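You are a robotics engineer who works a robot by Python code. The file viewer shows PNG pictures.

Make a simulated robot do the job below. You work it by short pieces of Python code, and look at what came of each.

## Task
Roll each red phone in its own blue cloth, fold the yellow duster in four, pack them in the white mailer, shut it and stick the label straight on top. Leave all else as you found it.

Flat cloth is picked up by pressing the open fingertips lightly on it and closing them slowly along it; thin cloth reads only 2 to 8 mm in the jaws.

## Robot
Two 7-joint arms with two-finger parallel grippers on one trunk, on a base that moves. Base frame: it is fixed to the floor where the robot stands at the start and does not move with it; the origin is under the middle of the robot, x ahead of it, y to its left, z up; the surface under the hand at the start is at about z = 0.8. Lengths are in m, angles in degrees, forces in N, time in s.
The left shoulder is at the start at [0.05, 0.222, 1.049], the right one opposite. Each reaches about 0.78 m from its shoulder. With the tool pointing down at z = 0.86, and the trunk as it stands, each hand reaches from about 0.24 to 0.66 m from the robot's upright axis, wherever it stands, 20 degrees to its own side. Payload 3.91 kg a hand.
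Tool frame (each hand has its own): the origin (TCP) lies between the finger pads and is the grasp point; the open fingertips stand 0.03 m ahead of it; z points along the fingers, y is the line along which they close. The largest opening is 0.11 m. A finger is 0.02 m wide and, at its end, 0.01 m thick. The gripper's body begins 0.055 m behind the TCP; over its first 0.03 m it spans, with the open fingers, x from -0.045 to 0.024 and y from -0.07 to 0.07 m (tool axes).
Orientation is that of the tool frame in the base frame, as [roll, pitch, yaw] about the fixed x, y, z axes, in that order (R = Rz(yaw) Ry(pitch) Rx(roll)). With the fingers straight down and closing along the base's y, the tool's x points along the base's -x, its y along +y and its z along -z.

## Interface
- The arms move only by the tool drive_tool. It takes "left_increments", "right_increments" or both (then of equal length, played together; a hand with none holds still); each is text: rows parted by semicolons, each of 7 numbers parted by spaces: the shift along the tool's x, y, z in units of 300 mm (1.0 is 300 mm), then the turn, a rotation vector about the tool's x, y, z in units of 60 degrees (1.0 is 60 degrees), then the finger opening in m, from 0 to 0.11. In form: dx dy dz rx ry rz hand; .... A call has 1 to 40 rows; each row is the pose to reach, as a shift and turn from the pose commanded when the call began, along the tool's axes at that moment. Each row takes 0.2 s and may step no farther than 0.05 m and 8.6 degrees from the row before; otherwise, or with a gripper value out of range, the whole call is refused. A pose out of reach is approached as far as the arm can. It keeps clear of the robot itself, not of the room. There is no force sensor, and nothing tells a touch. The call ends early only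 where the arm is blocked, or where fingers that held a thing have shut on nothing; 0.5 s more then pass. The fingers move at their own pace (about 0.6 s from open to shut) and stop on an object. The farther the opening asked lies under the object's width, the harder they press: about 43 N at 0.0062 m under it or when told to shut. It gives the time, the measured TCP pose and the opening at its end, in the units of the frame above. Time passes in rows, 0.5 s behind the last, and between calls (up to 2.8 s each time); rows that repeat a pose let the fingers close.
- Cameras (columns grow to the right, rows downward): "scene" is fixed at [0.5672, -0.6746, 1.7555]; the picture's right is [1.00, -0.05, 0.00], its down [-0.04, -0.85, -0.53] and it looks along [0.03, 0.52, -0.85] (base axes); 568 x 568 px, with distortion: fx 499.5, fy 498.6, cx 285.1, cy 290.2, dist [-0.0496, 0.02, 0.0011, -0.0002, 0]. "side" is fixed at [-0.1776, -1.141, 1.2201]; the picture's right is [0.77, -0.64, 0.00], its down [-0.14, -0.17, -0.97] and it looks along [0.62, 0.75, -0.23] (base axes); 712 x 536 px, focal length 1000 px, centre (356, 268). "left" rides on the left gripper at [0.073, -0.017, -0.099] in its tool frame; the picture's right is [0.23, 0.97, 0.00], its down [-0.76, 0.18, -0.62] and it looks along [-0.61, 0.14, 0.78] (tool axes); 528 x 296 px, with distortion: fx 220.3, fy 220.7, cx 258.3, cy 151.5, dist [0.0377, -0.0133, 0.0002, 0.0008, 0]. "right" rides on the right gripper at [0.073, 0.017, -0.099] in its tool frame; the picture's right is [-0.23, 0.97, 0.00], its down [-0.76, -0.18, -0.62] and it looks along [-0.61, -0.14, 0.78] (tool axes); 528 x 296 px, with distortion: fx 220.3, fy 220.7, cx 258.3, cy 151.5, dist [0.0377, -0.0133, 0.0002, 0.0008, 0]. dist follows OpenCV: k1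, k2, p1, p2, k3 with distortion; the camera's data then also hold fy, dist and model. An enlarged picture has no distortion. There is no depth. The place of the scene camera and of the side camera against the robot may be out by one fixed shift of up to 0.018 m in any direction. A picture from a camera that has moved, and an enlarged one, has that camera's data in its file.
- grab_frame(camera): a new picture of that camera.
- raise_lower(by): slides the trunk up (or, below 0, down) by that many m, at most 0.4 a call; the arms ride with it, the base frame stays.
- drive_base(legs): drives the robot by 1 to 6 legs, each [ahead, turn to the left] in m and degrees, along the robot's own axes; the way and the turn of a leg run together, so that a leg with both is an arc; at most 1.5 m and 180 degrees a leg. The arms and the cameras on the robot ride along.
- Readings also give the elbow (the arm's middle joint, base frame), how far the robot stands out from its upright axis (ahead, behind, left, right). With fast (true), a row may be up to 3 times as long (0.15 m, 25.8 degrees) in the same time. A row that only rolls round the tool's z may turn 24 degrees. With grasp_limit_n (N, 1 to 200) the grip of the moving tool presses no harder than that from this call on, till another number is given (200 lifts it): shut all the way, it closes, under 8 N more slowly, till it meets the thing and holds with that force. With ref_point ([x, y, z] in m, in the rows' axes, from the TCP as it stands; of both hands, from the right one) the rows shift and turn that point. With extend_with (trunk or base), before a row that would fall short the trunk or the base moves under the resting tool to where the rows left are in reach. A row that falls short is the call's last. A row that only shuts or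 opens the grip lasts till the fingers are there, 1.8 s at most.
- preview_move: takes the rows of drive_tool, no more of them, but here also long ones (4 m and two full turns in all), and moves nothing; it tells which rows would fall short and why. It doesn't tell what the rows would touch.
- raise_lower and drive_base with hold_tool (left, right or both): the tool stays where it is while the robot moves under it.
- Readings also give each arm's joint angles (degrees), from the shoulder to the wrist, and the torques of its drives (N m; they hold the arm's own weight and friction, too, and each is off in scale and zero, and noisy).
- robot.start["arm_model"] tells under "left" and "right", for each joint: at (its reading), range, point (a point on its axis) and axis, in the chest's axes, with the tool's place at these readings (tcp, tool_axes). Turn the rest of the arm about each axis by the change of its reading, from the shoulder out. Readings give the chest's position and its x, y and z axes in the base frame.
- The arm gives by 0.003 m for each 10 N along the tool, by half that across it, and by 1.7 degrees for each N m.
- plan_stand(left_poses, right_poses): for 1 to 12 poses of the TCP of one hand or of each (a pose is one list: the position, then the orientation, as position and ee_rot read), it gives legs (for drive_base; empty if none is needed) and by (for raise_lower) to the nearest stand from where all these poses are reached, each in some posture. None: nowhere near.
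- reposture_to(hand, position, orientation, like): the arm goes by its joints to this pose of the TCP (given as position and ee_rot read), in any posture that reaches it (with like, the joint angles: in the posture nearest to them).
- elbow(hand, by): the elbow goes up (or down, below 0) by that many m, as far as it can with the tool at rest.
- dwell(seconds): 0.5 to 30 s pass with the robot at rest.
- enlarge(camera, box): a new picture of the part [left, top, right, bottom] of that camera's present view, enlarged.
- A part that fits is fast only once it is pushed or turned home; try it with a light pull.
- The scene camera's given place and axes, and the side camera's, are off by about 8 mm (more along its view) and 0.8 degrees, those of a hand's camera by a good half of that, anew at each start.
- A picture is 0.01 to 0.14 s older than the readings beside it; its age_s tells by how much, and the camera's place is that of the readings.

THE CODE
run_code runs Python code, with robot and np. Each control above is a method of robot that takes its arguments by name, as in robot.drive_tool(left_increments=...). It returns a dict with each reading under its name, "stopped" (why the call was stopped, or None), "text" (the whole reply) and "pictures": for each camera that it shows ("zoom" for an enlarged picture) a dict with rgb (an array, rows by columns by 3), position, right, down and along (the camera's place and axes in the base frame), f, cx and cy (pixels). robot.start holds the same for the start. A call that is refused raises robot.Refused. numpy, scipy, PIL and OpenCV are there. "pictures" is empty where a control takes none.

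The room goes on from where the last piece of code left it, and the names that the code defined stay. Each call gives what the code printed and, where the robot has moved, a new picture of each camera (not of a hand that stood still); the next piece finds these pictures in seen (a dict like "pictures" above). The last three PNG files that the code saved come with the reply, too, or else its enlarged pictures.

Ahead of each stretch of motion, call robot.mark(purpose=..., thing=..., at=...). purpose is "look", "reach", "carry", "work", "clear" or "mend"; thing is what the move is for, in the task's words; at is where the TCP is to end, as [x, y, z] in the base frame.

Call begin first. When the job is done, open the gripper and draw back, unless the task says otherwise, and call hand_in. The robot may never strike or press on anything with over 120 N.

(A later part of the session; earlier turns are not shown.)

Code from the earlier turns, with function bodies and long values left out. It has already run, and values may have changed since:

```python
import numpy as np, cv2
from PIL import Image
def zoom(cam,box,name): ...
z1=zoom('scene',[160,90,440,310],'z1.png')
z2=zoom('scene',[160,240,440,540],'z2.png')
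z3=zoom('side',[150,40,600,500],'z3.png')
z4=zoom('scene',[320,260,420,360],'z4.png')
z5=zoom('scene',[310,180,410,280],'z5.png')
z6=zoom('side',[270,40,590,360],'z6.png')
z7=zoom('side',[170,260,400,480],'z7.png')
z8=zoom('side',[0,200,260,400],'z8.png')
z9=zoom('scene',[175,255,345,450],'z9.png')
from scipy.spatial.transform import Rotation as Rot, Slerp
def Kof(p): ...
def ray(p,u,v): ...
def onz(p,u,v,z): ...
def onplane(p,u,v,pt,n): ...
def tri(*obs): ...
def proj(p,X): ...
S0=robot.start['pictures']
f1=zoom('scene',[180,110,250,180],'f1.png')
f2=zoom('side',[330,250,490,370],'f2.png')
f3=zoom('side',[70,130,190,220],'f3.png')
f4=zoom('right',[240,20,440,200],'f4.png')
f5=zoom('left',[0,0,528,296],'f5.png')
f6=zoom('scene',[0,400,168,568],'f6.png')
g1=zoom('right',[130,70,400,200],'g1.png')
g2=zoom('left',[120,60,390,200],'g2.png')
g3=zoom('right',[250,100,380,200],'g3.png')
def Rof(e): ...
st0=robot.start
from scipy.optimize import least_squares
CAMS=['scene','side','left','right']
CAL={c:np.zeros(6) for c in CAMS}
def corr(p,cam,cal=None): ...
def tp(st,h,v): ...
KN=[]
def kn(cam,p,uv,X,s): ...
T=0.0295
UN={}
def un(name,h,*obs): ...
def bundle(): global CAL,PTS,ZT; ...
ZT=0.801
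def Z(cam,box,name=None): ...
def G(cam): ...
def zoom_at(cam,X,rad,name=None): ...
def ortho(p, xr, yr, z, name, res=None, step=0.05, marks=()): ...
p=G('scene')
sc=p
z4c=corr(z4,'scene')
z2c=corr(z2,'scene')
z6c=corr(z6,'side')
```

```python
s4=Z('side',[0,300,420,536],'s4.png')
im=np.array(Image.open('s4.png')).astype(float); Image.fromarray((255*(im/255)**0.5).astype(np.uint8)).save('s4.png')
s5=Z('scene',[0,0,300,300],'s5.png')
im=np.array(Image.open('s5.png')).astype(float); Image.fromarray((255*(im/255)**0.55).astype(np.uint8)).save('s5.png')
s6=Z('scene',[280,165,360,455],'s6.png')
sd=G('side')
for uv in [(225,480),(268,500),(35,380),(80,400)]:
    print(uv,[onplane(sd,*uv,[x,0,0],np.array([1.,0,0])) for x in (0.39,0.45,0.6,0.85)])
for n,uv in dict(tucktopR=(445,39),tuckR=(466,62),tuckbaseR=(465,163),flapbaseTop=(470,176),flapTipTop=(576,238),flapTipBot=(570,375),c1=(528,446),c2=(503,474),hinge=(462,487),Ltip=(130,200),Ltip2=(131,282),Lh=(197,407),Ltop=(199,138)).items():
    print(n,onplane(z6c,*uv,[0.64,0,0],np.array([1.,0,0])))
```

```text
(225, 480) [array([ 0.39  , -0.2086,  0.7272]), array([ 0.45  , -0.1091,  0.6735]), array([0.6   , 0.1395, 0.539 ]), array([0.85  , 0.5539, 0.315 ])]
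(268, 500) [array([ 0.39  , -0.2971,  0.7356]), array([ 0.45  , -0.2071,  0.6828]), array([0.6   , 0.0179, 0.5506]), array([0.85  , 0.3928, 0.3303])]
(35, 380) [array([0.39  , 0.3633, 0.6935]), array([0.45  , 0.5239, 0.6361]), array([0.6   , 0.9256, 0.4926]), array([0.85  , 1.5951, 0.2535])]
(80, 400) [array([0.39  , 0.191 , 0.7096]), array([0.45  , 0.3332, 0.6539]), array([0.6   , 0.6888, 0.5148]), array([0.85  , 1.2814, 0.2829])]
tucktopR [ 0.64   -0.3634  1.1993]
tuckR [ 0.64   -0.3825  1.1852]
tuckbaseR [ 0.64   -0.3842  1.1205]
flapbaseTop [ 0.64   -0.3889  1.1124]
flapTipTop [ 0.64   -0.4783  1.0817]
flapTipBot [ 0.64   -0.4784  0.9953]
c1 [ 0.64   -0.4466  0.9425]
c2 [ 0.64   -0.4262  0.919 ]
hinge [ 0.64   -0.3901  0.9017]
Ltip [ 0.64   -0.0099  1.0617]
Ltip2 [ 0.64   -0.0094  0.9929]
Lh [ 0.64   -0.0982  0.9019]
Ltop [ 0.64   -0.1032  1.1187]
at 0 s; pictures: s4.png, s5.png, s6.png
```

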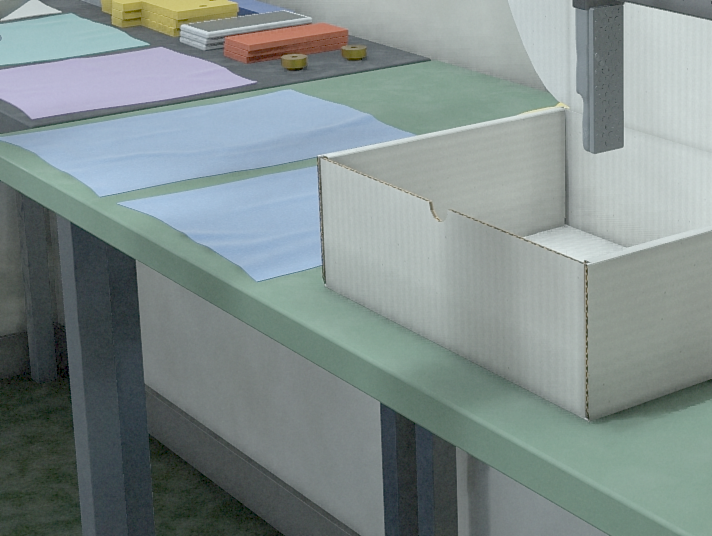

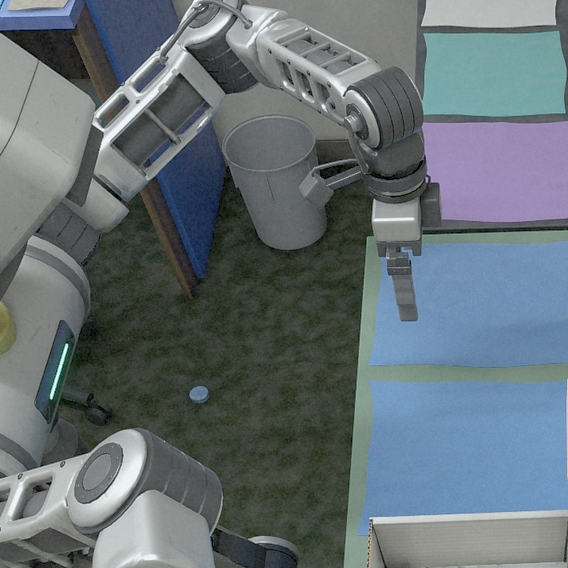

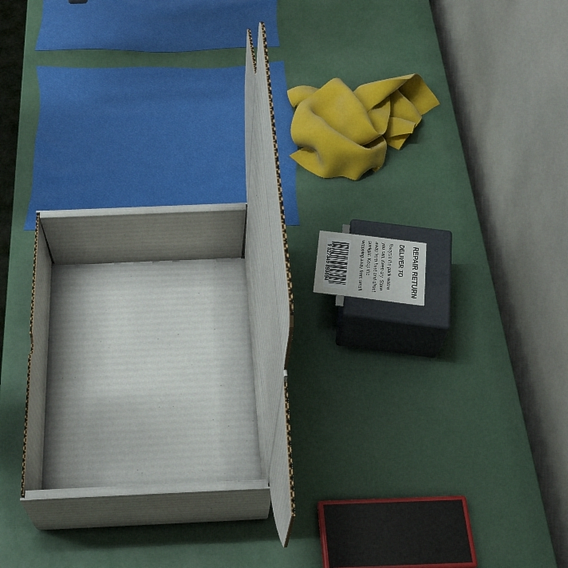

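```python
f6c=corr(f6,'scene');f1c=corr(f1,'scene');s6c=s6
PR=np.array(st0['right_position']);RR=Rof(st0['right_ee_rot'])
def intool(X): return RR.T@(np.array(X)-PR)
print('cam',intool(tri((f6c,72,240),(z6c,150,192))[0]))
for uv in [(38,258),(75,198)]: print([intool(onz(f6c,*uv,z)) for z in (1.14,1.155)])
for uv in [(476,268),(468,352),(448,250)]: print('sidebox',[intool(onz(f6c,*uv,z)) for z in (1.11,1.125,1.14)])
for uv in [(99,260),(375,228),(398,255),(330,235),(122,345)]: print('drum',intool(onz(f6c,*uv,1.22)))
for uv in [(140,90),(305,70),(350,70)]: print('forearm',onz(f6c,*uv,1.245))
print('lid pts')
print(tri((s6c,288,371),(z6c,470,166)), tri((s6c,291,492),(z6c,570,375)), tri((s6c,286,545),(z6c,503,474)),tri((s6c,249,30),(z6c,130,200)))
print('chest front',onplane(sc,33,190,[0,0,0],np.array([0,1.,0])),onplane(sc,46,150,[0,0,0],np.array([0,1.,0])),onplane(sc,20,225,[0,0,0],np.array([0,1.,0])))
rc=corr(S0['right'],'right')
print('white table',[onz(rc,*uv,0.8) for uv in [(240,0),(285,190),(0,0),(0,225)]])
AM=st0['arm_model']
def fk(h,q):
    m=AM[h];d=np.radians(np.array(q)-np.array(m['at']))
    R=np.eye(3);t=np.zeros(3);pts=[];axs=[]
    for i in range(7):
        a=np.array(m['axis'][i]);a=a/np.linalg.norm(a);p=np.array(m['point'][i])
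        pts.append(R@p+t);axs.append(R@a)
        K=np.array([[0,-a[2],a[1]],[a[2],0,-a[0]],[-a[1],a[0],0]])
        Ri=np.eye(3)+np.sin(d[i])*K+(1-np.cos(d[i]))*K@K
        t=R@(p-Ri@p)+t;R=R@Ri
    return R@np.array(m['tcp'])+t,R@np.array(m['tool_axes']).T,np.array(pts),np.array(axs)
for h in('left','right'):
    print(fk(h,AM[h]['at'])[:2]); print(fk(h,[0,0,0,0,0,0,0]))
```

```text
cam [ 0.0844  0.0182 -0.114 ]
[array([ 0.1001,  0.0155, -0.1096]), array([ 0.0922,  0.0122, -0.1246])]
[array([ 0.0918,  0.036 , -0.1096]), array([ 0.0841,  0.0323, -0.1246])]
sidebox [array([-0.0496,  0.0111, -0.0793]), array([-0.0536,  0.0082, -0.0943]), array([-0.0577,  0.0052, -0.1093])]
sidebox [array([-0.0498, -0.0181, -0.0793]), array([-0.0539, -0.0204, -0.0943]), array([-0.0579, -0.0227, -0.1093])]
sidebox [array([-0.0383,  0.0181, -0.0794]), array([-0.0426,  0.015 , -0.0944]), array([-0.0469,  0.0118, -0.1093])]
drum [ 0.0388 -0.0032 -0.1895]
drum [-0.0461  0.0027 -0.1893]
drum [-0.0545 -0.0058 -0.1893]
drum [-0.0322  0.0012 -0.1893]
drum [ 0.0261 -0.0284 -0.1894]
forearm [ 0.3286 -0.5115  1.245 ]
forearm [ 0.3794 -0.5073  1.245 ]
forearm [ 0.3936 -0.5079  1.245 ]
lid pts
(array([ 0.6414, -0.3869,  1.1188]), [0.0004, 0.0004]) (array([ 0.656 , -0.4469,  0.9909]), [0.0146, 0.0146]) (array([ 0.6375, -0.447 ,  0.9213]), [0.0141, 0.0141]) (array([ 0.6405, -0.0046,  1.0626]), [0.003, 0.003])
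chest front [0.129  0.     1.0613] [0.1926 0.     1.1579] [0.0591 0.     0.9608]
white table [array([ 0.2974, -0.5688,  0.8   ]), array([ 0.653 , -0.5682,  0.8   ]), array([ 0.2316, -0.8546,  0.8   ]), array([ 0.6142, -1.2885,  0.8   ])]
(array([ 0.4623,  0.173 , -0.0216]), array([[-1.    , -0.0005, -0.0018],
       [-0.0005,  1.    , -0.0009],
       [ 0.0018, -0.0009, -1.    ]]))
(array([ 0.05  ,  0.2222, -0.7756]), array([[-1.    , -0.0001,  0.    ],
       [-0.0001,  1.    ,  0.0001],
       [-0.    ,  0.0001, -1.    ]]), array([[ 0.05  ,  0.1578,  0.    ],
       [ 0.05  ,  0.2222,  0.    ],
       [ 0.05  ,  0.2222, -0.0893],
       [ 0.0701,  0.2222, -0.2977],
       [ 0.0501,  0.2222, -0.3898],
       [ 0.0501,  0.2222, -0.5856],
       [ 0.0501,  0.2221, -0.6406]]), array([[ 0.    , -1.    ,  0.    ],
       [ 1.    ,  0.    , -0.    ],
       [-0.    ,  0.    ,  1.    ],
       [-0.    , -1.    ,  0.    ],
       [-0.    , -0.    ,  1.    ],
       [-0.    , -1.    ,  0.    ],
       [-0.    , -0.0001,  1.    ]]))
(array([ 0.3542, -0.5543, -0.0181]), array([[-1.    , -0.0007,  0.0013],
       [-0.0007,  1.    , -0.0009],
       [-0.0013, -0.0009, -1.    ]]))
(array([ 0.05  , -0.2222, -0.7757]), array([[-1.    ,  0.0001,  0.0001],
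       [ 0.0001,  1.    ,  0.0001],
       [-0.0001,  0.0001, -1.    ]]), array([[ 0.05  , -0.1578,  0.    ],
       [ 0.05  , -0.2222,  0.    ],
       [ 0.05  , -0.2222, -0.0893],
       [ 0.07  , -0.2222, -0.2976],
       [ 0.05  , -0.2221, -0.3898],
       [ 0.05  , -0.2221, -0.5857],
       [ 0.0501, -0.2222, -0.6407]]), array([[ 0.    , -1.    ,  0.    ],
       [-1.    ,  0.    ,  0.0001],
       [-0.0001,  0.0001, -1.    ],
       [ 0.    , -1.    , -0.0001],
       [-0.    ,  0.0001, -1.    ],
       [-0.0001, -1.    , -0.0001],
       [ 0.0001,  0.0001, -1.    ]]))
at 0 s; pictures: none, as the robot has not moved
```

```python
R0=np.diag([-1.,1,-1])
def Rx(a): return Rot.from_euler('x',a,degrees=True).as_matrix()
def Ry(a): return Rot.from_euler('y',a,degrees=True).as_matrix()
def Rz(a): return Rot.from_euler('z',a,degrees=True).as_matrix()
LIM=np.array(AM['left']['range'])
_e=np.array([0.02,0,-0.2977]);_f=np.array([-0.02,0,-0.2879])
_q4=np.linspace(8,144,400);_d4=np.array([np.linalg.norm(_e+Ry(-q)@_f) for q in _q4])
def ik(h,P,R,base,psis,zc=1.0487):
    # base=(x,y,heading); psi: 0 elbow down, 90 elbow out, 180 elbow up. returns list of (psi,q,E,W,axis6,S)
    sg=1 if h=='left' else -1
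    B=Rz(base[2]);C=np.array([base[0],base[1],zc])
    Pl=B.T@(np.array(P)-C);Rl=B.T@R
    S=np.array([0.05,sg*0.2222,0]);W=Pl-Rl[:,2]*0.19
    v=W-S;d=np.linalg.norm(v)
    if d>0.580 or d<_d4[-1]: return []
    q4=np.interp(-d,-_d4,_q4);w0=_e+Ry(-q4)@_f;u0=w0/d;n0=_e-u0*(_e@u0);n0/=np.linalg.norm(n0)
    F0=np.stack([u0,n0,np.cross(u0,n0)],1)
    u=v/d;dn=np.array([0,0,-1.]);dn=dn-u*(dn@u);dn/=np.linalg.norm(dn);out=np.cross(u,dn)*sg
    ps=np.radians(np.array(psis,float));N=np.outer(np.cos(ps),dn)+np.outer(np.sin(ps),out)
    F=np.stack([np.tile(u,(len(ps),1)),N,np.cross(u,N)],2);RU=F@F0.T
    e1=Rot.from_matrix(RU).as_euler('YXZ',degrees=True)
    RF=RU@Ry(-q4);RW=np.transpose(RF,(0,2,1))@Rl@R0.T
    e2=Rot.from_matrix(RW).as_euler('ZYZ',degrees=True)
    wr=lambda a:(a+180)%360-180
    res=[]
    for i,psi in enumerate(psis):
        a,b,c=e1[i]
        for (a,b,c) in((a,b,c),(wr(a+180),wr(180-b),wr(c+180))):
            d_,e_,f_=e2[i]
            for (d_,e_,f_) in((d_,e_,f_),(wr(d_+180),-e_,wr(f_+180))):
                q=np.array([-a,sg*b,sg*c,q4,sg*d_,-e_,sg*f_])
                if np.all(q>=LIM[:,0]+1) and np.all(q<=LIM[:,1]-1):
                    ax=RF[i]@Rz(d_)@np.array([0,1.,0])
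                    res.append((psi,q,C+B@(S+RU[i]@_e),C+B@W,B@ax,C+B@S))
    return res
print([ (r[0],r[1].round(0)) for r in ik('right',PR,RR,(0,0,0),[120,140,150,160])])
print([ (r[0],r[1].round(0)) for r in ik('left',st0['left_position'],Rof(st0['left_ee_rot']),(0,0,0),[120,130,140])])
def quad(a,b,c,d,s=0.01):
    a,b,c,d=map(np.array,(a,b,c,d));n=int(max(np.linalg.norm(b-a),np.linalg.norm(c-d))/s)+2;m=int(max(np.linalg.norm(d-a),np.linalg.norm(c-b))/s)+2
    U,V=np.meshgrid(np.linspace(0,1,n),np.linspace(0,1,m));U=U.ravel()[:,None];V=V.ravel()[:,None]
    return a*(1-U)*(1-V)+b*U*(1-V)+c*U*V+d*(1-U)*V
bx0,bx1,by0,by1,bz=0.414,0.639,-0.404,-0.096,0.903
WALLS=np.vstack([quad((bx0,by0,ZT),(bx1,by0,ZT),(bx1,by0,bz),(bx0,by0,bz)),quad((bx0,by1,ZT),(bx1,by1,ZT),(bx1,by1,bz),(bx0,by1,bz)),quad((bx0,by0,ZT),(bx0,by1,ZT),(bx0,by1,bz),(bx0,by0,bz)),quad((bx1,by0,ZT),(bx1,by1,ZT),(bx1,by1,bz),(bx1,by0,bz))])
LID=quad((0.64,-0.388,bz),(0.64,-0.108,bz),(0.642,-0.108,1.205),(0.642,-0.388,1.205))
def flap(y0,s): return np.vstack([quad((.64,y0,.903),(.64,y0+s*.038,.919),(.64,y0+s*.038,1.10),(.64,y0,1.113)),quad((.64,y0+s*.038,.919),(.64,y0+s*.06,.942),(.64,y0+s*.06,1.092),(.64,y0+s*.038,1.10)),quad((.64,y0+s*.06,.942),(.64,y0+s*.093,.995),(.64,y0+s*.093,1.082),(.64,y0+s*.06,1.092))])
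FLR=flap(-0.388,-1);FLL=flap(-0.105,1)
OBS=np.vstack([WALLS,LID,FLR,FLL])
def dseg(O,a,b):
    v=b-a;t=np.clip((O-a)@v/(v@v),0,1);return np.linalg.norm(O-a-t[:,None]*v,axis=1)
def dbox(L,lo,hi): return np.linalg.norm(np.maximum(np.maximum(np.array(lo)-L,L-np.array(hi)),0),axis=1)
def clear_tool(h,P,R,O,op=0.11):
    L=(O-P)@R;sy=-1 if h=='left' else 1
    return dict(body=dbox(L,(-.026,-.072,-.105),(.026,.072,-.055)).min(),side=dbox(L,(-.058,-.022,-.115),(-.02,.022,-.075)).min(),
      cam=np.linalg.norm(L-np.array([.084,sy*.019,-.113]),axis=1).min()-.026,fl=dseg(L,np.array([0,0,-.13]),np.array([0,0,-.18])).min()-.04,
      fing=dbox(L,(-.011,-op/2-.016,-.055),(.011,op/2+.016,.03)).min())
def clear_arm(sol,O):
    psi,q,E,W,ax,S=sol
    return dict(up=dseg(O,S,E).min()-.06,fore=dseg(O,E,W).min()-.043,drum=dseg(O,W-ax*.02,W+ax*.02).min()-.043)
def toolR(az,tilt,flip=False,roll=0):
    # fingers down, closing along y; tilt>0 points the fingers toward azimuth az
    return Rz(az)@Ry(-tilt)@R0@Rz(roll+(180 if flip else 0))
def tool_low(h,P,R):
    sy=-1 if h=='left' else 1
    c=[np.array([x,y,z]) for x in(-.026,.026) for y in(-.072,.072) for z in(-.105,-.055)]+[np.array([-.058,0,-.075])]
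    return min(min((P+R@v)[2] for v in c),(P+R@np.array([.084,sy*.019,-.113]))[2]-.026)-ZT
out=[]
for base in [(0.15,0,0),(0.2,0,0),(0.2,-0.04,-20),(0.2,-0.05,0),(0.2,-0.1,0),(0.2,-0.1,15)]:
  best=[]
  for zc in (0.97,1.05):
    for az in (0,10,20,30,45,60):
      for tilt in (0,15,30,45,55,65):
        for flip in (False,True):
            R=toolR(az,tilt,flip);P=np.array([0.763,-0.423,ZT+0.002+0.01*np.sin(np.radians(tilt))])-R[:,2]*0.03
            if tool_low('right',P,R)<0.008: continue
            ct=clear_tool('right',P,R,OBS)
            for s in ik('right',P,R,base,[45,70,90,110,135],zc):
                c={**ct,**clear_arm(s,OBS)};k=min(c,key=c.get);best.append((round(c[k],3),k,zc,az,tilt,flip,s[0],s[1].round(0)))
  print(base)
  for az in (10,20,30,45,60):
    b=[x for x in best if x[3]==az]
    if b: print('   ',max(b,key=lambda x:x[0]))
```

```text
[(120, array([ -3., 125.,  -7.,  78., 126., -89., -14.])), (120, array([ -3., 125.,  -7.,  78., -54.,  89., 166.])), (140, array([ -7., 137., -19.,  78., 142., -80., -23.])), (140, array([ -7., 137., -19.,  78., -38.,  80., 157.])), (150, array([-10., 142., -25.,  78., 151., -76., -28.])), (150, array([-10., 142., -25.,  78., -29.,  76., 152.]))]
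[(120, array([ 134.,   32., -123.,   88.,  127.,  -87.,   45.])), (120, array([ 134.,   32., -123.,   88.,  -53.,   87., -135.])), (130, array([ 140.,   27., -133.,   88.,  134.,  -81.,   40.])), (130, array([ 140.,   27., -133.,   88.,  -46.,   81., -140.])), (140, array([ 145.,   22., -142.,   88.,  142.,  -76.,   35.])), (140, array([ 145.,   22., -142.,   88.,  -38.,   76., -145.]))]
(0.15, 0, 0)
    (np.float64(-0.014), 'fl', 0.97, 10, 55, True, 45, array([  33.,   50.,   -7.,   87., -121.,   62.,   -8.]))
    (np.float64(0.0), 'body', 0.97, 20, 55, True, 45, array([ 36.,  52.,  -8.,  80.,  72., -63., 156.]))
    (np.float64(0.005), 'body', 0.97, 30, 55, True, 45, array([ 42.,  52., -11.,  71.,  83., -67., 140.]))
    (np.float64(0.017), 'body', 0.97, 45, 55, True, 70, array([ 68.,  59., -54.,  51., 119., -68., 114.]))
(0.2, 0, 0)
    (np.float64(-0.014), 'fl', 0.97, 10, 55, True, 45, array([  19.,   52.,    6.,   99., -121.,   65.,   -5.]))
    (np.float64(0.0), 'body', 0.97, 20, 55, True, 45, array([ 22.,  53.,   6.,  93.,  72., -66., 159.]))
    (np.float64(0.005), 'body', 0.97, 30, 55, True, 45, array([ 27.,  55.,   3.,  84.,  83., -70., 145.]))
    (np.float64(0.017), 'body', 0.97, 45, 55, True, 70, array([ 50.,  68., -37.,  68., 117., -66., 120.]))
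    (np.float64(0.04), 'body', 1.05, 60, 55, True, 90, array([ 69.,  58., -76.,  39., 142., -75.,  87.]))
(0.2, -0.04, -20)
    (np.float64(-0.014), 'fl', 0.97, 10, 55, True, 45, array([  52.,   32.,  -33.,   86., -127.,   61.,   -2.]))
    (np.float64(0.0), 'body', 0.97, 20, 55, True, 45, array([ 54.,  32., -33.,  79.,  67., -61., 162.]))
    (np.float64(0.005), 'body', 0.97, 30, 55, True, 45, array([ 58.,  32., -34.,  70.,  79., -64., 145.]))
    (np.float64(0.017), 'body', 0.97, 45, 55, True, 45, array([ 66.,  28., -37.,  51.,  93., -74., 122.]))
(0.2, -0.05, 0)
    (np.float64(-0.014), 'fl', 0.97, 10, 55, True, 45, array([  21.,   49.,    1.,  106., -128.,   67.,    4.]))
    (np.float64(0.0), 'body', 0.97, 20, 55, True, 45, array([ 22.,  51.,   2., 100.,  65., -66., 168.]))
    (np.float64(0.005), 'body', 0.97, 30, 55, True, 45, array([ 25.,  52.,   1.,  93.,  77., -68., 154.]))
    (np.float64(0.017), 'body', 0.97, 45, 55, True, 45, array([ 35.,  53.,  -6.,  79.,  91., -76., 133.]))
    (np.float64(0.04), 'body', 0.97, 60, 55, True, 90, array([ 82.,  66., -85.,  62., 141., -68., 103.]))
(0.2, -0.1, 0)
    (np.float64(-0.014), 'fl', 0.97, 10, 55, True, 45, array([  24.,   47.,   -6.,  112.,   45.,  -69., -168.]))
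    (np.float64(0.0), 'body', 0.97, 20, 55, True, 45, array([  24.,   48.,   -3.,  107., -122.,   67.,   -3.]))
    (np.float64(0.005), 'body', 0.97, 30, 55, True, 45, array([ 26.,  49.,  -3., 100.,  71., -67., 163.]))
    (np.float64(0.017), 'body', 0.97, 45, 55, True, 45, array([ 33.,  50.,  -7.,  88.,  87., -73., 141.]))
    (np.float64(0.04), 'body', 0.97, 60, 55, True, 70, array([ 58.,  62., -47.,  73., 119., -69., 118.]))
(0.2, -0.1, 15)
    (np.float64(-0.014), 'fl', 0.97, 10, 55, True, 45, array([  -8.,   48.,   32.,  122.,   49.,  -71., -170.]))
    (np.float64(0.0), 'body', 0.97, 20, 55, True, 45, array([  -9.,   49.,   36.,  116., -117.,   69.,   -5.]))
    (np.float64(0.005), 'body', 0.97, 30, 55, True, 45, array([ -8.,  51.,  37., 110.,  75., -70., 161.]))
    (np.float64(0.017), 'body', 0.97, 45, 55, True, 70, array([-26.,  70.,  38.,  98., 107., -57., 139.]))
    (np.float64(0.04), 'body', 0.97, 60, 55, True, 110, array([  6., 100., -24.,  84., 160., -52.,  96.]))
at 0 s; pictures: none, as the robot has not moved
```

```python
s7=Z('scene',[0,230,220,480],'s7.png')
im=np.array(Image.open('s7.png')).astype(float); im=(255*(im/255)**0.45).astype(np.uint8)
for z,col in((0.0,(255,0,0)),(0.2,(0,255,0))):
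    a=np.radians(np.arange(0,360,6));uv=proj(s7,np.stack([0.29*np.cos(a),0.29*np.sin(a),z+0*a],1))
    for u,v in uv: cv2.circle(im,(int(u),int(v)),1,col,-1)
Image.fromarray(im).save('s7.png')
print([ (r[0],r[1].round(0)) for r in ik('right',PR,RR,(0,0,0),[200,215,225])])
def eul(R): return list(Rot.from_matrix(R).as_euler('xyz',degrees=True))
def pose(P,R): return [float(v) for v in list(P)+eul(R)]
L=[pose((x,0.42,0.832),toolR(-90,0)) for x in(0.40,0.69)];Rr=[pose((x,0.28,0.832),toolR(90,0)) for x in(0.40,0.69)]
print(robot.plan_stand(left_poses=L,right_poses=Rr)['text'])
```

```text
[(200, array([ 148.,   14.,  124.,   78., -161.,  -73.,  -61.])), (200, array([148.,  14., 124.,  78.,  19.,  73., 119.])), (215, array([ 140.,   10.,  114.,   78., -147.,  -78.,  -69.])), (215, array([140.,  10., 114.,  78.,  33.,  78., 111.])), (225, array([ 134.,    8.,  107.,   78., -138.,  -82.,  -75.])), (225, array([134.,   8., 107.,  78.,  42.,  82., 105.]))]
legs: [[0.0, 63.4], [0.3354, 0.0], [0.0, -63.4]]
by: 0.0
at 0 s; pictures: scene, side, s7.png
```

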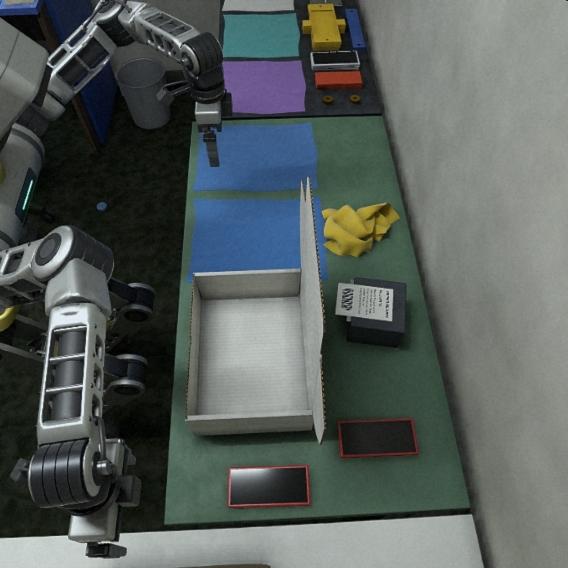

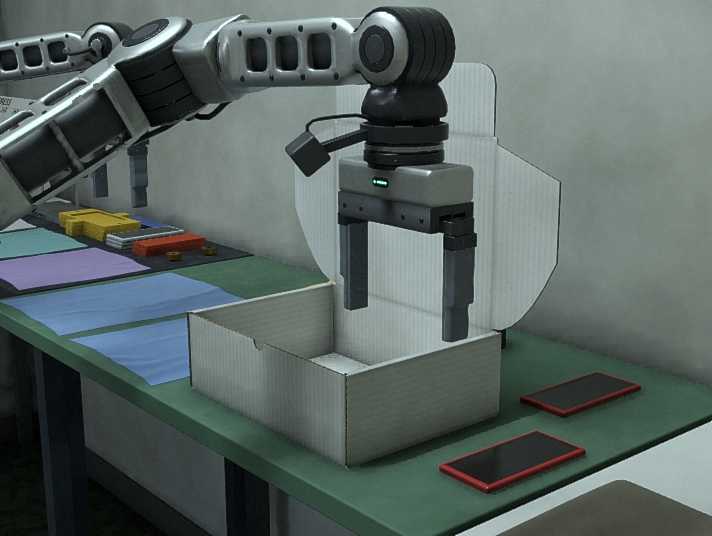

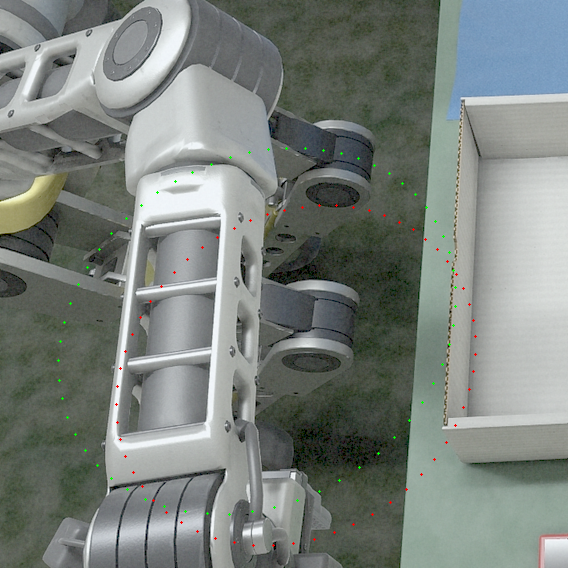

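```python
ST=dict(st0)
CMD={h:[np.array(st0[h+'_position']),Rof(st0[h+'_ee_rot']),0.11] for h in('left','right')}
def upd(r,show=True):
    for k,v in r.items():
        if k not in('pictures',): ST[k]=v
    if show:
        print('t',r.get('clock'),'stopped',r.get('stopped'))
        for h in('left','right'):
            if h+'_position' in r: print(' ',h,r[h+'_position'],r[h+'_ee_rot'],'op',r[h+'_opening'],'elb',r[h+'_elbow'],'q',r[h+'_joint angles'])
    return r
def sync(h):
    CMD[h][0]=np.array(ST[h+'_position']);CMD[h][1]=Rof(ST[h+'_ee_rot'])
def rows_of(h,poses):
    P0,Rr0=CMD[h][0],CMD[h][1];out=[]
    for P,R,o in poses:
        d=Rr0.T@(np.array(P)-P0)/0.3;w=np.degrees(Rot.from_matrix(Rr0.T@R).as_rotvec())/60
        out.append(' '.join('%.5f'%v for v in list(d)+list(w))+' %.4f'%o)
    return '; '.join(out)
R=toolR(0,0)
r=robot.preview_move(right_increments=rows_of('right',[((0.45,-0.5,0.95),R,0.09),((0.555,-0.502,0.833),R,0.09)]))
print(r)
import inspect
print([a for a in dir(robot) if not a.startswith('_')])
for f in('drive_tool','drive_base','reposture_to','elbow','raise_lower','mark'):
    try: print(f,inspect.signature(getattr(robot,f)),getattr(robot,f).__doc__)
    except Exception as e: print(f,e)
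```

```text
{'stopped': None, 'text': 'every row is in reach', 'every row is in reach': '', 'pictures': {}}
['Refused', 'start']
drive_tool (**given) None
drive_base (**given) None
reposture_to (**given) None
elbow (**given) None
raise_lower (**given) None
mark (**given) None
at 0 s; pictures: scene, side
```

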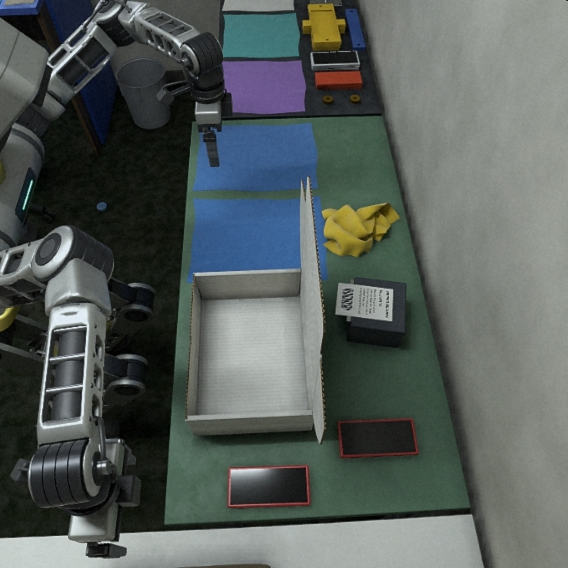

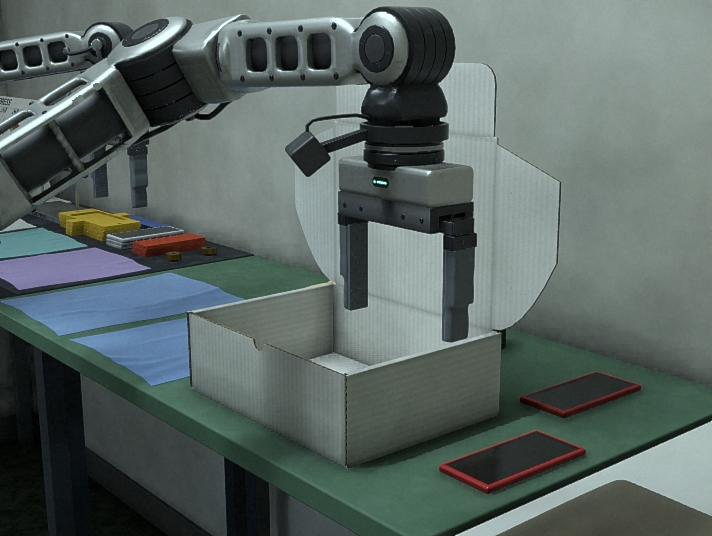

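```python
for base in [(0.16,0,0),(0.2,0,0),(0.23,0,0)]:
  best=[]
  for tipx,tipy in((0.74,-0.423),(0.763,-0.423)):
    for az in (45,60,75,90):
      for tilt in (30,40,50,60):
        for roll in (0,45,90,135,180,-135,-90,-45):
            R=toolR(az,tilt,False,roll);P=np.array([tipx,tipy,ZT+0.009+0.01*np.sin(np.radians(tilt))])-R[:,2]*0.03
            if tool_low('right',P,R)<0.015: continue
            ct=clear_tool('right',P,R,OBS,0.02)
            sols=ik('right',P,R,base,[20,45,70,90,110,135,160])
            cs={}
            for s in sols:
                c={**ct,**clear_arm(s,OBS)};k=min(c,key=c.get)
                if s[1][5]>0: cs[s[0]]=(round(float(c[k]),3),k,s[1].round(0))
            if cs:
                m=max(cs,key=lambda k:cs[k][0]);best.append((cs[m][0],cs[m][1],tipx,az,tilt,roll,m,cs[m][2],{k:v[0] for k,v in cs.items()}))
  print(base)
  for roll in (0,45,90,135,180,-135,-90,-45):
    b=[x for x in best if x[5]==roll]
    if b: print('   ',max(b,key=lambda x:x[0]))
```

```text
(0.16, 0, 0)
    (0.022, 'body', 0.74, 60, 50, 0, 70, array([ 67.,  52., -54.,  34., -62.,  82.,  93.]), {20: -0.021, 45: 0.001, 70: 0.022, 90: 0.022, 110: 0.022, 135: 0.022})
    (0.015, 'body', 0.74, 60, 50, 45, 70, array([ 67.,  52., -54.,  34., -62.,  82., 138.]), {20: -0.021, 45: 0.001, 70: 0.015, 90: 0.015, 110: 0.015, 135: 0.015})
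    (0.007, 'cam', 0.74, 60, 50, 90, 135, array([  94.,   50., -139.,   34.,    5.,   73.,  167.]), {135: 0.007})
    (0.012, 'drum', 0.763, 45, 50, 135, 110, array([  89.,   60., -111.,   51.,  -23.,   53., -127.]), {20: -0.042, 45: -0.003, 70: 0.01, 90: 0.01, 110: 0.012})
    (0.022, 'body', 0.74, 60, 50, 180, 70, array([ 67.,  52., -54.,  34., -62.,  82., -87.]), {20: -0.021, 45: 0.001, 70: 0.022, 90: 0.022, 110: 0.022, 135: 0.022})
    (0.015, 'body', 0.74, 60, 50, -135, 70, array([ 67.,  52., -54.,  34., -62.,  82., -42.]), {20: -0.021, 45: 0.001, 70: 0.015, 90: 0.015, 110: 0.015, 135: 0.015})
    (0.032, 'side', 0.74, 60, 50, -90, 90, array([ 75.,  54., -81.,  34., -42.,  77.,  -1.]), {20: -0.021, 45: 0.001, 70: 0.03, 90: 0.032, 110: 0.032, 135: 0.029})
    (0.029, 'side', 0.74, 60, 50, -45, 70, array([ 67.,  52., -54.,  34., -62.,  82.,  48.]), {20: -0.021, 45: 0.001, 70: 0.029, 90: 0.029, 110: 0.029, 135: 0.029})
(0.2, 0, 0)
    (0.028, 'body', 0.763, 60, 50, 0, 90, array([ 73.,  60., -79.,  44., -43.,  74.,  92.]), {20: -0.04, 45: -0.01, 70: 0.026, 90: 0.028, 110: 0.027, 135: 0.02})
    (0.028, 'body', 0.763, 60, 50, 45, 90, array([ 73.,  60., -79.,  44., -43.,  74., 137.]), {20: -0.04, 45: -0.01, 70: 0.026, 90: 0.028, 110: 0.027, 135: 0.02})
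    (0.007, 'cam', 0.74, 60, 50, 90, 70, array([  52.,   61.,  -42.,   53.,  -63.,   79., -170.]), {20: -0.054, 45: -0.008, 70: 0.007})
    (0.026, 'cam', 0.763, 60, 50, 135, 70, array([  61.,   56.,  -49.,   44.,  -62.,   80., -128.]), {20: -0.04, 45: -0.01, 70: 0.026, 90: 0.026, 110: 0.026, 135: 0.02})
    (0.044, 'body', 0.763, 60, 60, 180, 110, array([  80.,   58., -104.,   37.,  -12.,   75., -102.]), {20: -0.038, 45: -0.013, 70: 0.016, 90: 0.039, 110: 0.044, 135: 0.042})
    (0.028, 'body', 0.763, 60, 50, -135, 90, array([ 73.,  60., -79.,  44., -43.,  74., -43.]), {20: -0.04, 45: -0.01, 70: 0.026, 90: 0.028, 110: 0.027, 135: 0.02})
    (0.032, 'side', 0.74, 60, 50, -90, 70, array([ 52.,  61., -42.,  53., -63.,  79.,  10.]), {20: -0.054, 45: -0.008, 70: 0.032, 90: 0.032, 110: 0.032})
    (0.03, 'fore', 0.763, 60, 50, -45, 90, array([ 73.,  60., -79.,  44., -43.,  74.,  47.]), {20: -0.04, 45: -0.01, 70: 0.026, 90: 0.03, 110: 0.027, 135: 0.02})
(0.23, 0, 0)
    (0.034, 'fore', 0.74, 75, 50, 0, 90, array([ 72.,  61., -77.,  43., -44.,  88.,  81.]), {20: -0.035, 45: -0.006, 70: 0.026, 90: 0.034, 110: 0.031, 135: 0.024})
    (0.034, 'fore', 0.74, 75, 50, 45, 90, array([ 72.,  61., -77.,  43., -44.,  88., 126.]), {20: -0.035, 45: -0.006, 70: 0.026, 90: 0.034, 110: 0.031, 135: 0.024})
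    (0.024, 'cam', 0.74, 75, 50, 90, 90, array([ 72.,  61., -77.,  43., -44.,  88., 171.]), {90: 0.024, 110: 0.024, 135: 0.024})
    (0.026, 'cam', 0.763, 60, 50, 135, 70, array([  49.,   62.,  -39.,   56.,  -63.,   79., -124.]), {20: -0.058, 45: -0.019, 70: 0.026, 90: 0.026, 110: 0.026})
    (0.044, 'fore', 0.74, 75, 60, 180, 110, array([  78.,   57., -102.,   31.,  -16.,   92., -111.]), {20: -0.022, 45: -0.004, 70: 0.018, 90: 0.036, 110: 0.044, 135: 0.036})
    (0.034, 'fore', 0.74, 75, 50, -135, 90, array([ 72.,  61., -77.,  43., -44.,  88., -54.]), {20: -0.035, 45: -0.006, 70: 0.026, 90: 0.034, 110: 0.031, 135: 0.024})
    (0.035, 'fore', 0.763, 60, 50, -90, 90, array([ 67.,  67., -74.,  56., -44.,  71.,   5.]), {20: -0.058, 45: -0.019, 70: 0.026, 90: 0.035, 110: 0.032})
    (0.035, 'fore', 0.763, 60, 50, -45, 90, array([ 67.,  67., -74.,  56., -44.,  71.,  50.]), {20: -0.058, 45: -0.019, 70: 0.026, 90: 0.035, 110: 0.032})
at 0 s; pictures: none, as the robot has not moved
```

```python
def W(P=None,R=None,o=None,v=0.045,hold=0): return dict(P=P,R=R,o=o,v=v,hold=hold)
def plan(wps,smooth=2.0,amax=7.8):
    # wps: {hand:[W,...]} of equal length -> {hand:[(P,R,o),...]} rounded corners, eased ends
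    hs=list(wps);n=len(wps[hs[0]]);K={}
    for h in hs:
        P,R,o=CMD[h];L=[(np.array(P),R,o)]
        for w in wps[h]:
            P=P if w['P'] is None else np.array(w['P'],float);R=R if w['R'] is None else w['R'];o=o if w['o'] is None else w['o'];L.append((P,R,o))
        K[h]=L
    T=[0]
    for i in range(n):
        c=1e-3
        for h in hs:
            a,b=K[h][i],K[h][i+1];w=wps[h][i]
            c=max(c,np.linalg.norm(b[0]-a[0])/w['v'],np.degrees(Rot.from_matrix(a[1].T@b[1]).magnitude())/amax,w['hold'])
        T.append(T[-1]+c)
    T=np.array(T);N=int(np.ceil(T[-1]+smooth-1e-6));ts=np.arange(1,N+1)*(T[-1]+smooth)/N
    out={}
    for h in hs:
        Ps=np.array([k[0] for k in K[h]]);Os=np.array([k[2] for k in K[h]]);sl=Slerp(T,Rot.from_matrix([k[1] for k in K[h]]));rows=[]
        for t in ts:
            u=np.clip(t-np.linspace(0,smooth,15),0,T[-1])
            rows.append((np.array([np.interp(u,T,Ps[:,j]).mean() for j in range(3)]),sl(u).mean().as_matrix(),float(np.interp(u,T,Os).mean())))
        out[h]=rows
    return out
def play(rows,show=True,**kw):
    n=len(next(iter(rows.values())));k=int(np.ceil(n/40));m=int(np.ceil(n/k))
    for i in range(0,n,m):
        r=robot.drive_tool(**{h+'_increments':rows_of(h,v[i:i+m]) for h,v in rows.items()},**kw)
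        upd(r,False)
        for h,v in rows.items(): CMD[h]=list(v[i:i+m][-1])
        if r['stopped'] or 'short' in r['text']:
            print('!!',r['text'])
            for h in rows: sync(h)
            return r
    if show:
        for h in rows:
            e=np.array(ST[h+'_position'])-CMD[h][0];a=np.degrees(Rot.from_matrix(CMD[h][1].T@Rof(ST[h+'_ee_rot'])).magnitude())
            print(h,'n',n,'at',ST[h+'_position'],'err mm',(e*1000).round(1),'deg %.1f'%a,'op',ST[h+'_opening'],'elb',ST[h+'_elbow'],'q',ST[h+'_joint angles'],'zc',ST['chest position'][2])
    return r
def go(left=None,right=None,smooth=2.0,show=True,**kw):
    w={h:v for h,v in(('left',left),('right',right)) if v is not None}
    return play(plan(w,smooth),show,**kw)
def pre(left=None,right=None,smooth=2.0):
    w={h:v for h,v in(('left',left),('right',right)) if v is not None};rows=plan(w,smooth)
    n=len(next(iter(rows.values())));idx=sorted(set(np.linspace(0,n-1,min(n,40)).round().astype(int)))
    print('rows',n,robot.preview_move(**{h+'_increments':rows_of(h,[v[i] for i in idx]) for h,v in rows.items()})['text']);return rows
def grip(h,o,n=1,**kw):
    hs=[h] if isinstance(h,str) else h
    return play({k:[(CMD[k][0],CMD[k][1],o)]*n for k in hs},**kw)
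def mark(p,t,at): robot.mark(purpose=p,thing=t,at=[round(float(v),3) for v in at])
def base(legs,**kw):
    r=upd(robot.drive_base(legs=legs,**kw));sync('left');sync('right');print(r['robot x, y, heading'],r['stands out']);return r
def BASE(): return tuple(ST['robot x, y, heading'])
s=[x for x in ik('right',(0.355,-0.502,0.93),toolR(0,0),(0,0,0),[130]) if x[1][5]>0];print(s[0][1],s[0][2])
mark('reach','red phone',(0.555,-0.502,0.93))
r=upd(robot.reposture_to(hand='right',position=[0.355,-0.502,0.93],orientation=[180,0,180],like=[float(v) for v in s[0][1]]));sync('right')
if not r['stopped']: base([[0.2,0]])
```

```text
Traceback (most recent call last):
  File "code16", line 56, in <module>
    s=[x for x in ik('right',(0.355,-0.502,0.93),toolR(0,0),(0,0,0),[130]) if x[1][5]>0];print(s[0][1],s[0][2])
                                                                                               ~^^^
IndexError: list index out of range
at 0 s; pictures: none, as the robot has not moved
```

```python
def lst(h,P,R,b,psis=range(20,300,15),zc=1.0487,O=None):
    print(h,np.round(P,3),b)
    for x in ik(h,P,R,b,list(psis),zc):
        if x[1][5]>0:
            c={**clear_tool(h,np.array(P),R,OBS if O is None else O,0.08),**clear_arm(x,OBS if O is None else O)};k=min(c,key=c.get)
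            print('  ',x[0],x[1].round(0),x[2].round(2),k,round(c[k],3))
lst('right',(0.555,-0.502,0.93),toolR(0,0),(0.2,0,0))
lst('right',(0.555,-0.502,0.833),toolR(0,0),(0.2,0,0))
lst('right',(0.5,0.07,0.833),toolR(90,0),(0.2,0,0))
lst('right',(0.48,-0.2,0.96),toolR(45,0),(0.2,0,0))
```

```text
right [ 0.555 -0.502  0.93 ] (0.2, 0, 0)
   140 [ -9. 133. -20.  96. -46.  63. 171.] [ 0.3  -0.45  1.24] side 0.027
   155 [-15. 143. -26.  96. -30.  56. 160.] [ 0.33 -0.41  1.27] side 0.027
   185 [152.  19. 140.  96.   6.  51. 133.] [ 0.39 -0.33  1.29] side 0.027
   200 [144.  11. 132.  96.  25.  54. 119.] [ 0.43 -0.29  1.28] side 0.027
   215 [135.   4. 123.  96.  41.  60. 107.] [ 0.47 -0.26  1.25] side 0.027
   230 [125.  -1. 113.  96.  54.  68.  99.] [ 0.5  -0.24  1.22] side 0.027
   245 [115.  -4. 102.  96.  66.  78.  93.] [ 0.52 -0.22  1.17] side 0.027
   260 [104.  -5.  91.  96.  76.  89.  89.] [ 0.54 -0.21  1.12] side 0.027
   275 [ 93.  -5.  80.  96.  86. 100.  87.] [ 0.55 -0.22  1.07] side 0.027
   290 [ 82.  -2.  69.  96.  96. 111.  88.] [ 0.55 -0.23  1.02] side 0.027
right [ 0.555 -0.502  0.833] (0.2, 0, 0)
   155 [-26. 135. -22.  98. -38.  43. 166.] [ 0.36 -0.44  1.22] body 0.026
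   170 [-33. 145. -28.  98. -17.  38. 150.] [ 0.39 -0.4   1.24] body 0.026
   185 [141.  26. 145.  98.   8.  37. 131.] [ 0.43 -0.36  1.24] body 0.026
   200 [133.  17. 138.  98.  32.  41. 114.] [ 0.46 -0.32  1.23] drum 0.025
   215 [125.   9. 130.  98.  50.  48. 101.] [ 0.5  -0.29  1.21] drum 0.025
   230 [116.   3. 120.  98.  64.  58.  94.] [ 0.52 -0.26  1.17] drum 0.025
   245 [106.  -2. 110.  98.  76.  69.  89.] [ 0.54 -0.23  1.12] drum 0.025
   260 [ 95.  -5. 100.  98.  86.  80.  87.] [ 0.55 -0.22  1.07] drum 0.026
   275 [84. -5. 89. 98. 96. 92. 88.] [ 0.55 -0.21  1.02] drum 0.026
   290 [ 73.  -4.  78.  98. 106. 103.  90.] [ 0.54 -0.22  0.96] drum 0.025
right [0.5   0.07  0.833] (0.2, 0, 0)
   65 [  68.    1.  -77.  106. -108.  108. -170.] [ 0.53 -0.21  0.94] up 0.017
   80 [  80.    2.  -86.  106.  -99.   96. -167.] [ 0.54 -0.21  1.  ] up 0.037
   95 [  92.    2.  -96.  106.  -90.   84. -166.] [ 0.55 -0.21  1.05] up 0.033
   110 [ 103.   -0. -106.  106.  -81.   72. -167.] [ 0.54 -0.2   1.11] up 0.04
   125 [ 114.   -4. -115.  106.  -71.   60. -170.] [ 0.52 -0.18  1.16] up 0.059
right [ 0.48 -0.2   0.96] (0.2, 0, 0)
   80 [  92.   59.  -66.  137.  -70.  106. -144.] [ 0.42 -0.47  1.06] fing 0.033
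   95 [ 119.   61.  -96.  137.  -66.   93. -149.] [ 0.39 -0.47  1.13] fing 0.033
   95 [ -61.  119.   84.  137.  -66.   93. -149.] [ 0.39 -0.47  1.13] fing 0.033
   110 [ 144.   57. -123.  137.  -61.   81. -156.] [ 0.36 -0.46  1.19] fing 0.033
   110 [ -36.  123.   57.  137.  -61.   81. -156.] [ 0.36 -0.46  1.19] fing 0.033
   125 [ 161.   47. -142.  137.  -54.   69. -164.] [ 0.34 -0.43  1.24] fing 0.033
   125 [ -19.  133.   38.  137.  -54.   69. -164.] [ 0.34 -0.43  1.24] fing 0.033
at 0 s; pictures: none, as the robot has not moved
```

```python
def lst(h,P,R,b,psis=range(50,170,15),zc=1.0487,O=None,sgn=-1,op=0.08):
    print(h,np.round(P,3),b)
    for x in ik(h,P,R,b,list(psis),zc):
        if x[1][5]*sgn>0:
            c={**clear_tool(h,np.array(P),R,OBS if O is None else O,op),**clear_arm(x,OBS if O is None else O)};k=min(c,key=c.get)
            print('  ',x[0],x[1].round(0),x[2].round(2),k,round(c[k],3))
lst('right',(0.555,-0.502,0.98),toolR(0,0),(0.2,0,0))
lst('right',(0.555,-0.502,0.833),toolR(0,0),(0.2,0,0))
lst('right',(0.5,-0.2,0.96),toolR(45,0),(0.2,0,0))
lst('right',(0.5,0.07,0.833),toolR(90,0),(0.2,0,0))
R=toolR(60,47);lst('right',np.array([0.763,-0.423,0.817])-R[:,2]*0.03,R,(0.2,0,0),op=0.03)
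print('hip',[onplane(s7,15,262,[0,y,0],np.array([0,1.,0])) for y in(-0.1,-0.15,-0.2)])
```

```text
right [ 0.555 -0.502  0.98 ] (0.2, 0, 0)
   80 [ 151.   85. -132.   93.   96. -108.    7.] [ 0.28 -0.52  1.08] side 0.027
   80 [ -29.   95.   48.   93.   96. -108.    7.] [ 0.28 -0.52  1.08] side 0.027
   95 [  0. 105.   8.  93. 105. -97.   5.] [ 0.27 -0.51  1.13] side 0.027
   110 [  1. 116.  -3.  93. 115. -87.   1.] [ 0.27 -0.49  1.18] side 0.027
   125 [ -1. 126. -12.  93. 126. -77.  -4.] [ 0.27 -0.46  1.22] side 0.027
   140 [ -6. 137. -19.  93. 139. -69. -12.] [ 0.29 -0.43  1.26] side 0.027
right [ 0.555 -0.502  0.833] (0.2, 0, 0)
   65 [   4.   69.   11.   98.   71. -106.    4.] [ 0.28 -0.5   0.95] body 0.026
   80 [ -3.  80.   7.  98.  81. -95.   7.] [ 0.27 -0.52  1.  ] body 0.026
   95 [ 11.  91. -17.  98.  90. -84.   8.] [ 0.27 -0.52  1.05] body 0.026
   110 [ -9. 102.  -7.  98. 100. -72.   6.] [ 0.28 -0.51  1.11] body 0.026
   125 [-15. 113. -12.  98. 111. -61.   3.] [ 0.3  -0.5   1.15] body 0.026
   140 [-20. 124. -17.  98. 125. -51.  -3.] [ 0.32 -0.47  1.19] body 0.026
   155 [-26. 135. -22.  98. 142. -43. -14.] [ 0.36 -0.44  1.22] body 0.026
right [ 0.5  -0.2   0.96] (0.2, 0, 0)
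   80 [  92.   58.  -67.  133.  108. -107.   33.] [ 0.42 -0.46  1.06] fing 0.047
   95 [118.  60. -96. 133. 112. -94.  28.] [ 0.4  -0.47  1.12] fing 0.047
   95 [-62. 120.  84. 133. 112. -94.  28.] [ 0.4  -0.47  1.12] fing 0.047
   110 [ 141.   55. -123.  133.  118.  -81.   22.] [ 0.37 -0.46  1.19] fing 0.047
   110 [-39. 125.  57. 133. 118. -81.  22.] [ 0.37 -0.46  1.19] fing 0.047
   125 [ 157.   46. -142.  133.  126.  -69.   15.] [ 0.35 -0.43  1.24] fing 0.047
   125 [-23. 134.  38. 133. 126. -69.  15.] [ 0.35 -0.43  1.24] fing 0.047
   140 [-13. 146.  26. 133. 136. -59.   5.] [ 0.33 -0.38  1.29] fing 0.047
right [0.5   0.07  0.833] (0.2, 0, 0)
   65 [  68.    1.  -77.  106.   72. -108.   10.] [ 0.53 -0.21  0.94] up 0.017
   80 [ 80.   2. -86. 106.  81. -96.  13.] [ 0.54 -0.21  1.  ] up 0.037
   95 [ 92.   2. -96. 106.  90. -84.  14.] [ 0.55 -0.21  1.05] up 0.033
   110 [ 103.   -0. -106.  106.   99.  -72.   13.] [ 0.54 -0.2   1.11] up 0.04
   125 [ 114.   -4. -115.  106.  109.  -60.   10.] [ 0.52 -0.18  1.16] up 0.059
   140 [ 125.  -10. -123.  106.  122.  -49.    3.] [ 0.5  -0.15  1.2 ] cam 0.067
   155 [ 134.  -17. -130.  106.  139.  -40.   -8.] [ 0.46 -0.12  1.24] cam 0.067
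right [ 0.752 -0.442  0.837] (0.2, 0, 0)
   50 [ 54.  50. -25.  45.  96. -88. -79.] [ 0.42 -0.45  0.95] up -0.001
   65 [ 59.  55. -44.  45. 110. -82. -80.] [ 0.41 -0.46  0.97] up 0.021
   80 [ 67.  58. -64.  45. 124. -77. -83.] [ 0.41 -0.47  0.99] fore 0.023
   95 [ 78.  60. -88.  45. 139. -72. -87.] [ 0.41 -0.47  1.02] fore 0.022
   110 [  89.   59. -111.   45.  155.  -69.  -92.] [ 0.42 -0.47  1.04] fore 0.02
hip [array([-0.1356, -0.1   ,  0.6084]), array([-0.0731, -0.15  ,  0.7091]), array([-0.0106, -0.2   ,  0.8097])]
at 0 s; pictures: none, as the robot has not moved
```

```python
R=toolR(0,15)
lst('right',(0.42,-0.52,1.0),R,(0,0,0))
lst('right',(0.547,-0.502,0.833),R,(0,0,0))
lst('right',(0.5,0.062,0.835),toolR(90,15),(0,0,0))
q0=np.array(ST['right_joint angles'])
for tgt,psi in(((0.42,-0.52,1.0),80),((0.46,-0.52,0.99),85)):
  q1=[x for x in ik('right',tgt,R,(0,0,0),[psi]) if x[1][5]<0][0][1];print(q1)
  for t in np.linspace(0,1,9):
    P,Rt,pts,ax=fk('right',q0+(q1-q0)*t);print('   ',(P+[0,0,1.0487]).round(2),(pts[5]+[0,0,1.0487]).round(2),(pts[3]+[0,0,1.0487]).round(2))
```

```text
right [ 0.42 -0.52  1.  ] (0, 0, 0)
   65 [  74.   80.  -44.   85.   83. -104.    3.] [ 0.12 -0.51  1.04] fing 0.089
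   80 [ 137.   81. -118.   85.   94.  -94.    3.] [ 0.1  -0.51  1.09] fing 0.089
   80 [-43.  99.  62.  85.  94. -94.   3.] [ 0.1  -0.51  1.09] fing 0.089
   95 [-12. 106.  20.  85. 105. -84.   1.] [ 0.09 -0.51  1.13] fing 0.089
   110 [ -6. 116.   4.  85. 117. -74.  -3.] [ 0.08 -0.49  1.18] fing 0.089
   125 [ -7. 126.  -7.  85. 130. -66.  -9.] [ 0.09 -0.46  1.22] fing 0.089
   140 [-10. 136. -16.  85. 145. -59. -17.] [ 0.1  -0.43  1.25] fing 0.089
   155 [-14. 145. -24.  85. 162. -54. -28.] [ 0.13 -0.4   1.28] fing 0.089
right [ 0.547 -0.502  0.833] (0, 0, 0)
   50 [ 55.  50. -27.  59.  55. -91.  -8.] [ 0.22 -0.44  0.95] body 0.026
   65 [ 63.  56. -46.  59.  68. -84.  -5.] [ 0.21 -0.46  0.98] body 0.026
   80 [ 74.  60. -69.  59.  80. -77.  -2.] [ 0.21 -0.47  1.01] body 0.026
   95 [ 89.  61. -95.  59.  93. -69.  -2.] [ 0.21 -0.47  1.04] body 0.026
   110 [ 103.   59. -120.   59.  107.  -62.   -3.] [ 0.22 -0.47  1.08] body 0.026
   125 [ 112.   54. -141.   59.  122.  -55.   -7.] [ 0.23 -0.46  1.11] body 0.026
   140 [-62. 132.  21.  59. 138. -49. -13.] [ 0.24 -0.44  1.13] body 0.026
   155 [-59. 139.   6.  59. 157. -45. -22.] [ 0.26 -0.41  1.15] body 0.026
right [0.5   0.062 0.835] (0, 0, 0)
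   50 [ 66.  -0. -57.  68.  62. -96. -33.] [ 0.33 -0.2   0.94] cam 0.025
   65 [ 74.   3. -69.  68.  75. -88. -30.] [ 0.34 -0.22  0.97] cam 0.025
   80 [ 82.   5. -83.  68.  87. -80. -29.] [ 0.35 -0.23  1.01] cam 0.025
   95 [ 90.   6. -96.  68. 100. -71. -29.] [ 0.35 -0.23  1.05] cam 0.025
   110 [  98.    4. -109.   68.  113.  -63.  -32.] [ 0.35 -0.22  1.08] cam 0.025
   125 [ 105.    0. -122.   68.  128.  -56.  -37.] [ 0.34 -0.21  1.12] cam 0.025
   140 [ 112.   -5. -134.   68.  145.  -50.  -45.] [ 0.33 -0.18  1.15] cam 0.025
[ 137.2365   81.4727 -118.1461   85.2473   94.2172  -94.1551    2.779 ]
    [ 0.35 -0.55  1.03] [ 0.35 -0.55  1.22] [ 0.3  -0.27  1.2 ]
    [ 0.21 -0.7   1.17] [ 0.23 -0.58  1.31] [ 0.28 -0.32  1.21]
    [ 0.03 -0.7   1.36] [ 0.13 -0.55  1.39] [ 0.26 -0.36  1.21]
    [-0.05 -0.57  1.54] [ 0.09 -0.48  1.44] [ 0.23 -0.39  1.21]
    [ 0.04 -0.41  1.65] [ 0.11 -0.42  1.47] [ 0.21 -0.42  1.2 ]
    [ 0.24 -0.32  1.63] [ 0.18 -0.39  1.47] [ 0.18 -0.45  1.18]
    [ 0.44 -0.35  1.47] [ 0.26 -0.41  1.42] [ 0.16 -0.48  1.16]
    [ 0.5  -0.45  1.23] [ 0.34 -0.46  1.32] [ 0.13 -0.5   1.13]
    [ 0.42 -0.52  1.  ] [ 0.37 -0.52  1.18] [ 0.1  -0.51  1.09]
[ 125.5474   74.7604 -111.4798   76.6631   95.5189  -89.6718    0.8846]
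    [ 0.35 -0.55  1.03] [ 0.35 -0.55  1.22] [ 0.3  -0.27  1.2 ]
    [ 0.22 -0.7   1.16] [ 0.25 -0.58  1.31] [ 0.29 -0.31  1.2 ]
    [ 0.08 -0.71  1.36] [ 0.17 -0.55  1.39] [ 0.27 -0.35  1.2 ]
    [ 0.02 -0.6   1.54] [ 0.14 -0.49  1.44] [ 0.25 -0.38  1.2 ]
    [ 0.11 -0.43  1.65] [ 0.16 -0.43  1.47] [ 0.23 -0.41  1.19]
    [ 0.3  -0.33  1.62] [ 0.23 -0.4   1.46] [ 0.21 -0.44  1.18]
    [ 0.49 -0.34  1.46] [ 0.32 -0.41  1.41] [ 0.19 -0.46  1.16]
    [ 0.55 -0.43  1.22] [ 0.39 -0.45  1.31] [ 0.16 -0.49  1.13]
    [ 0.46 -0.52  0.99] [ 0.41 -0.52  1.17] [ 0.13 -0.5   1.1 ]
at 0 s; pictures: none, as the robot has not moved
```

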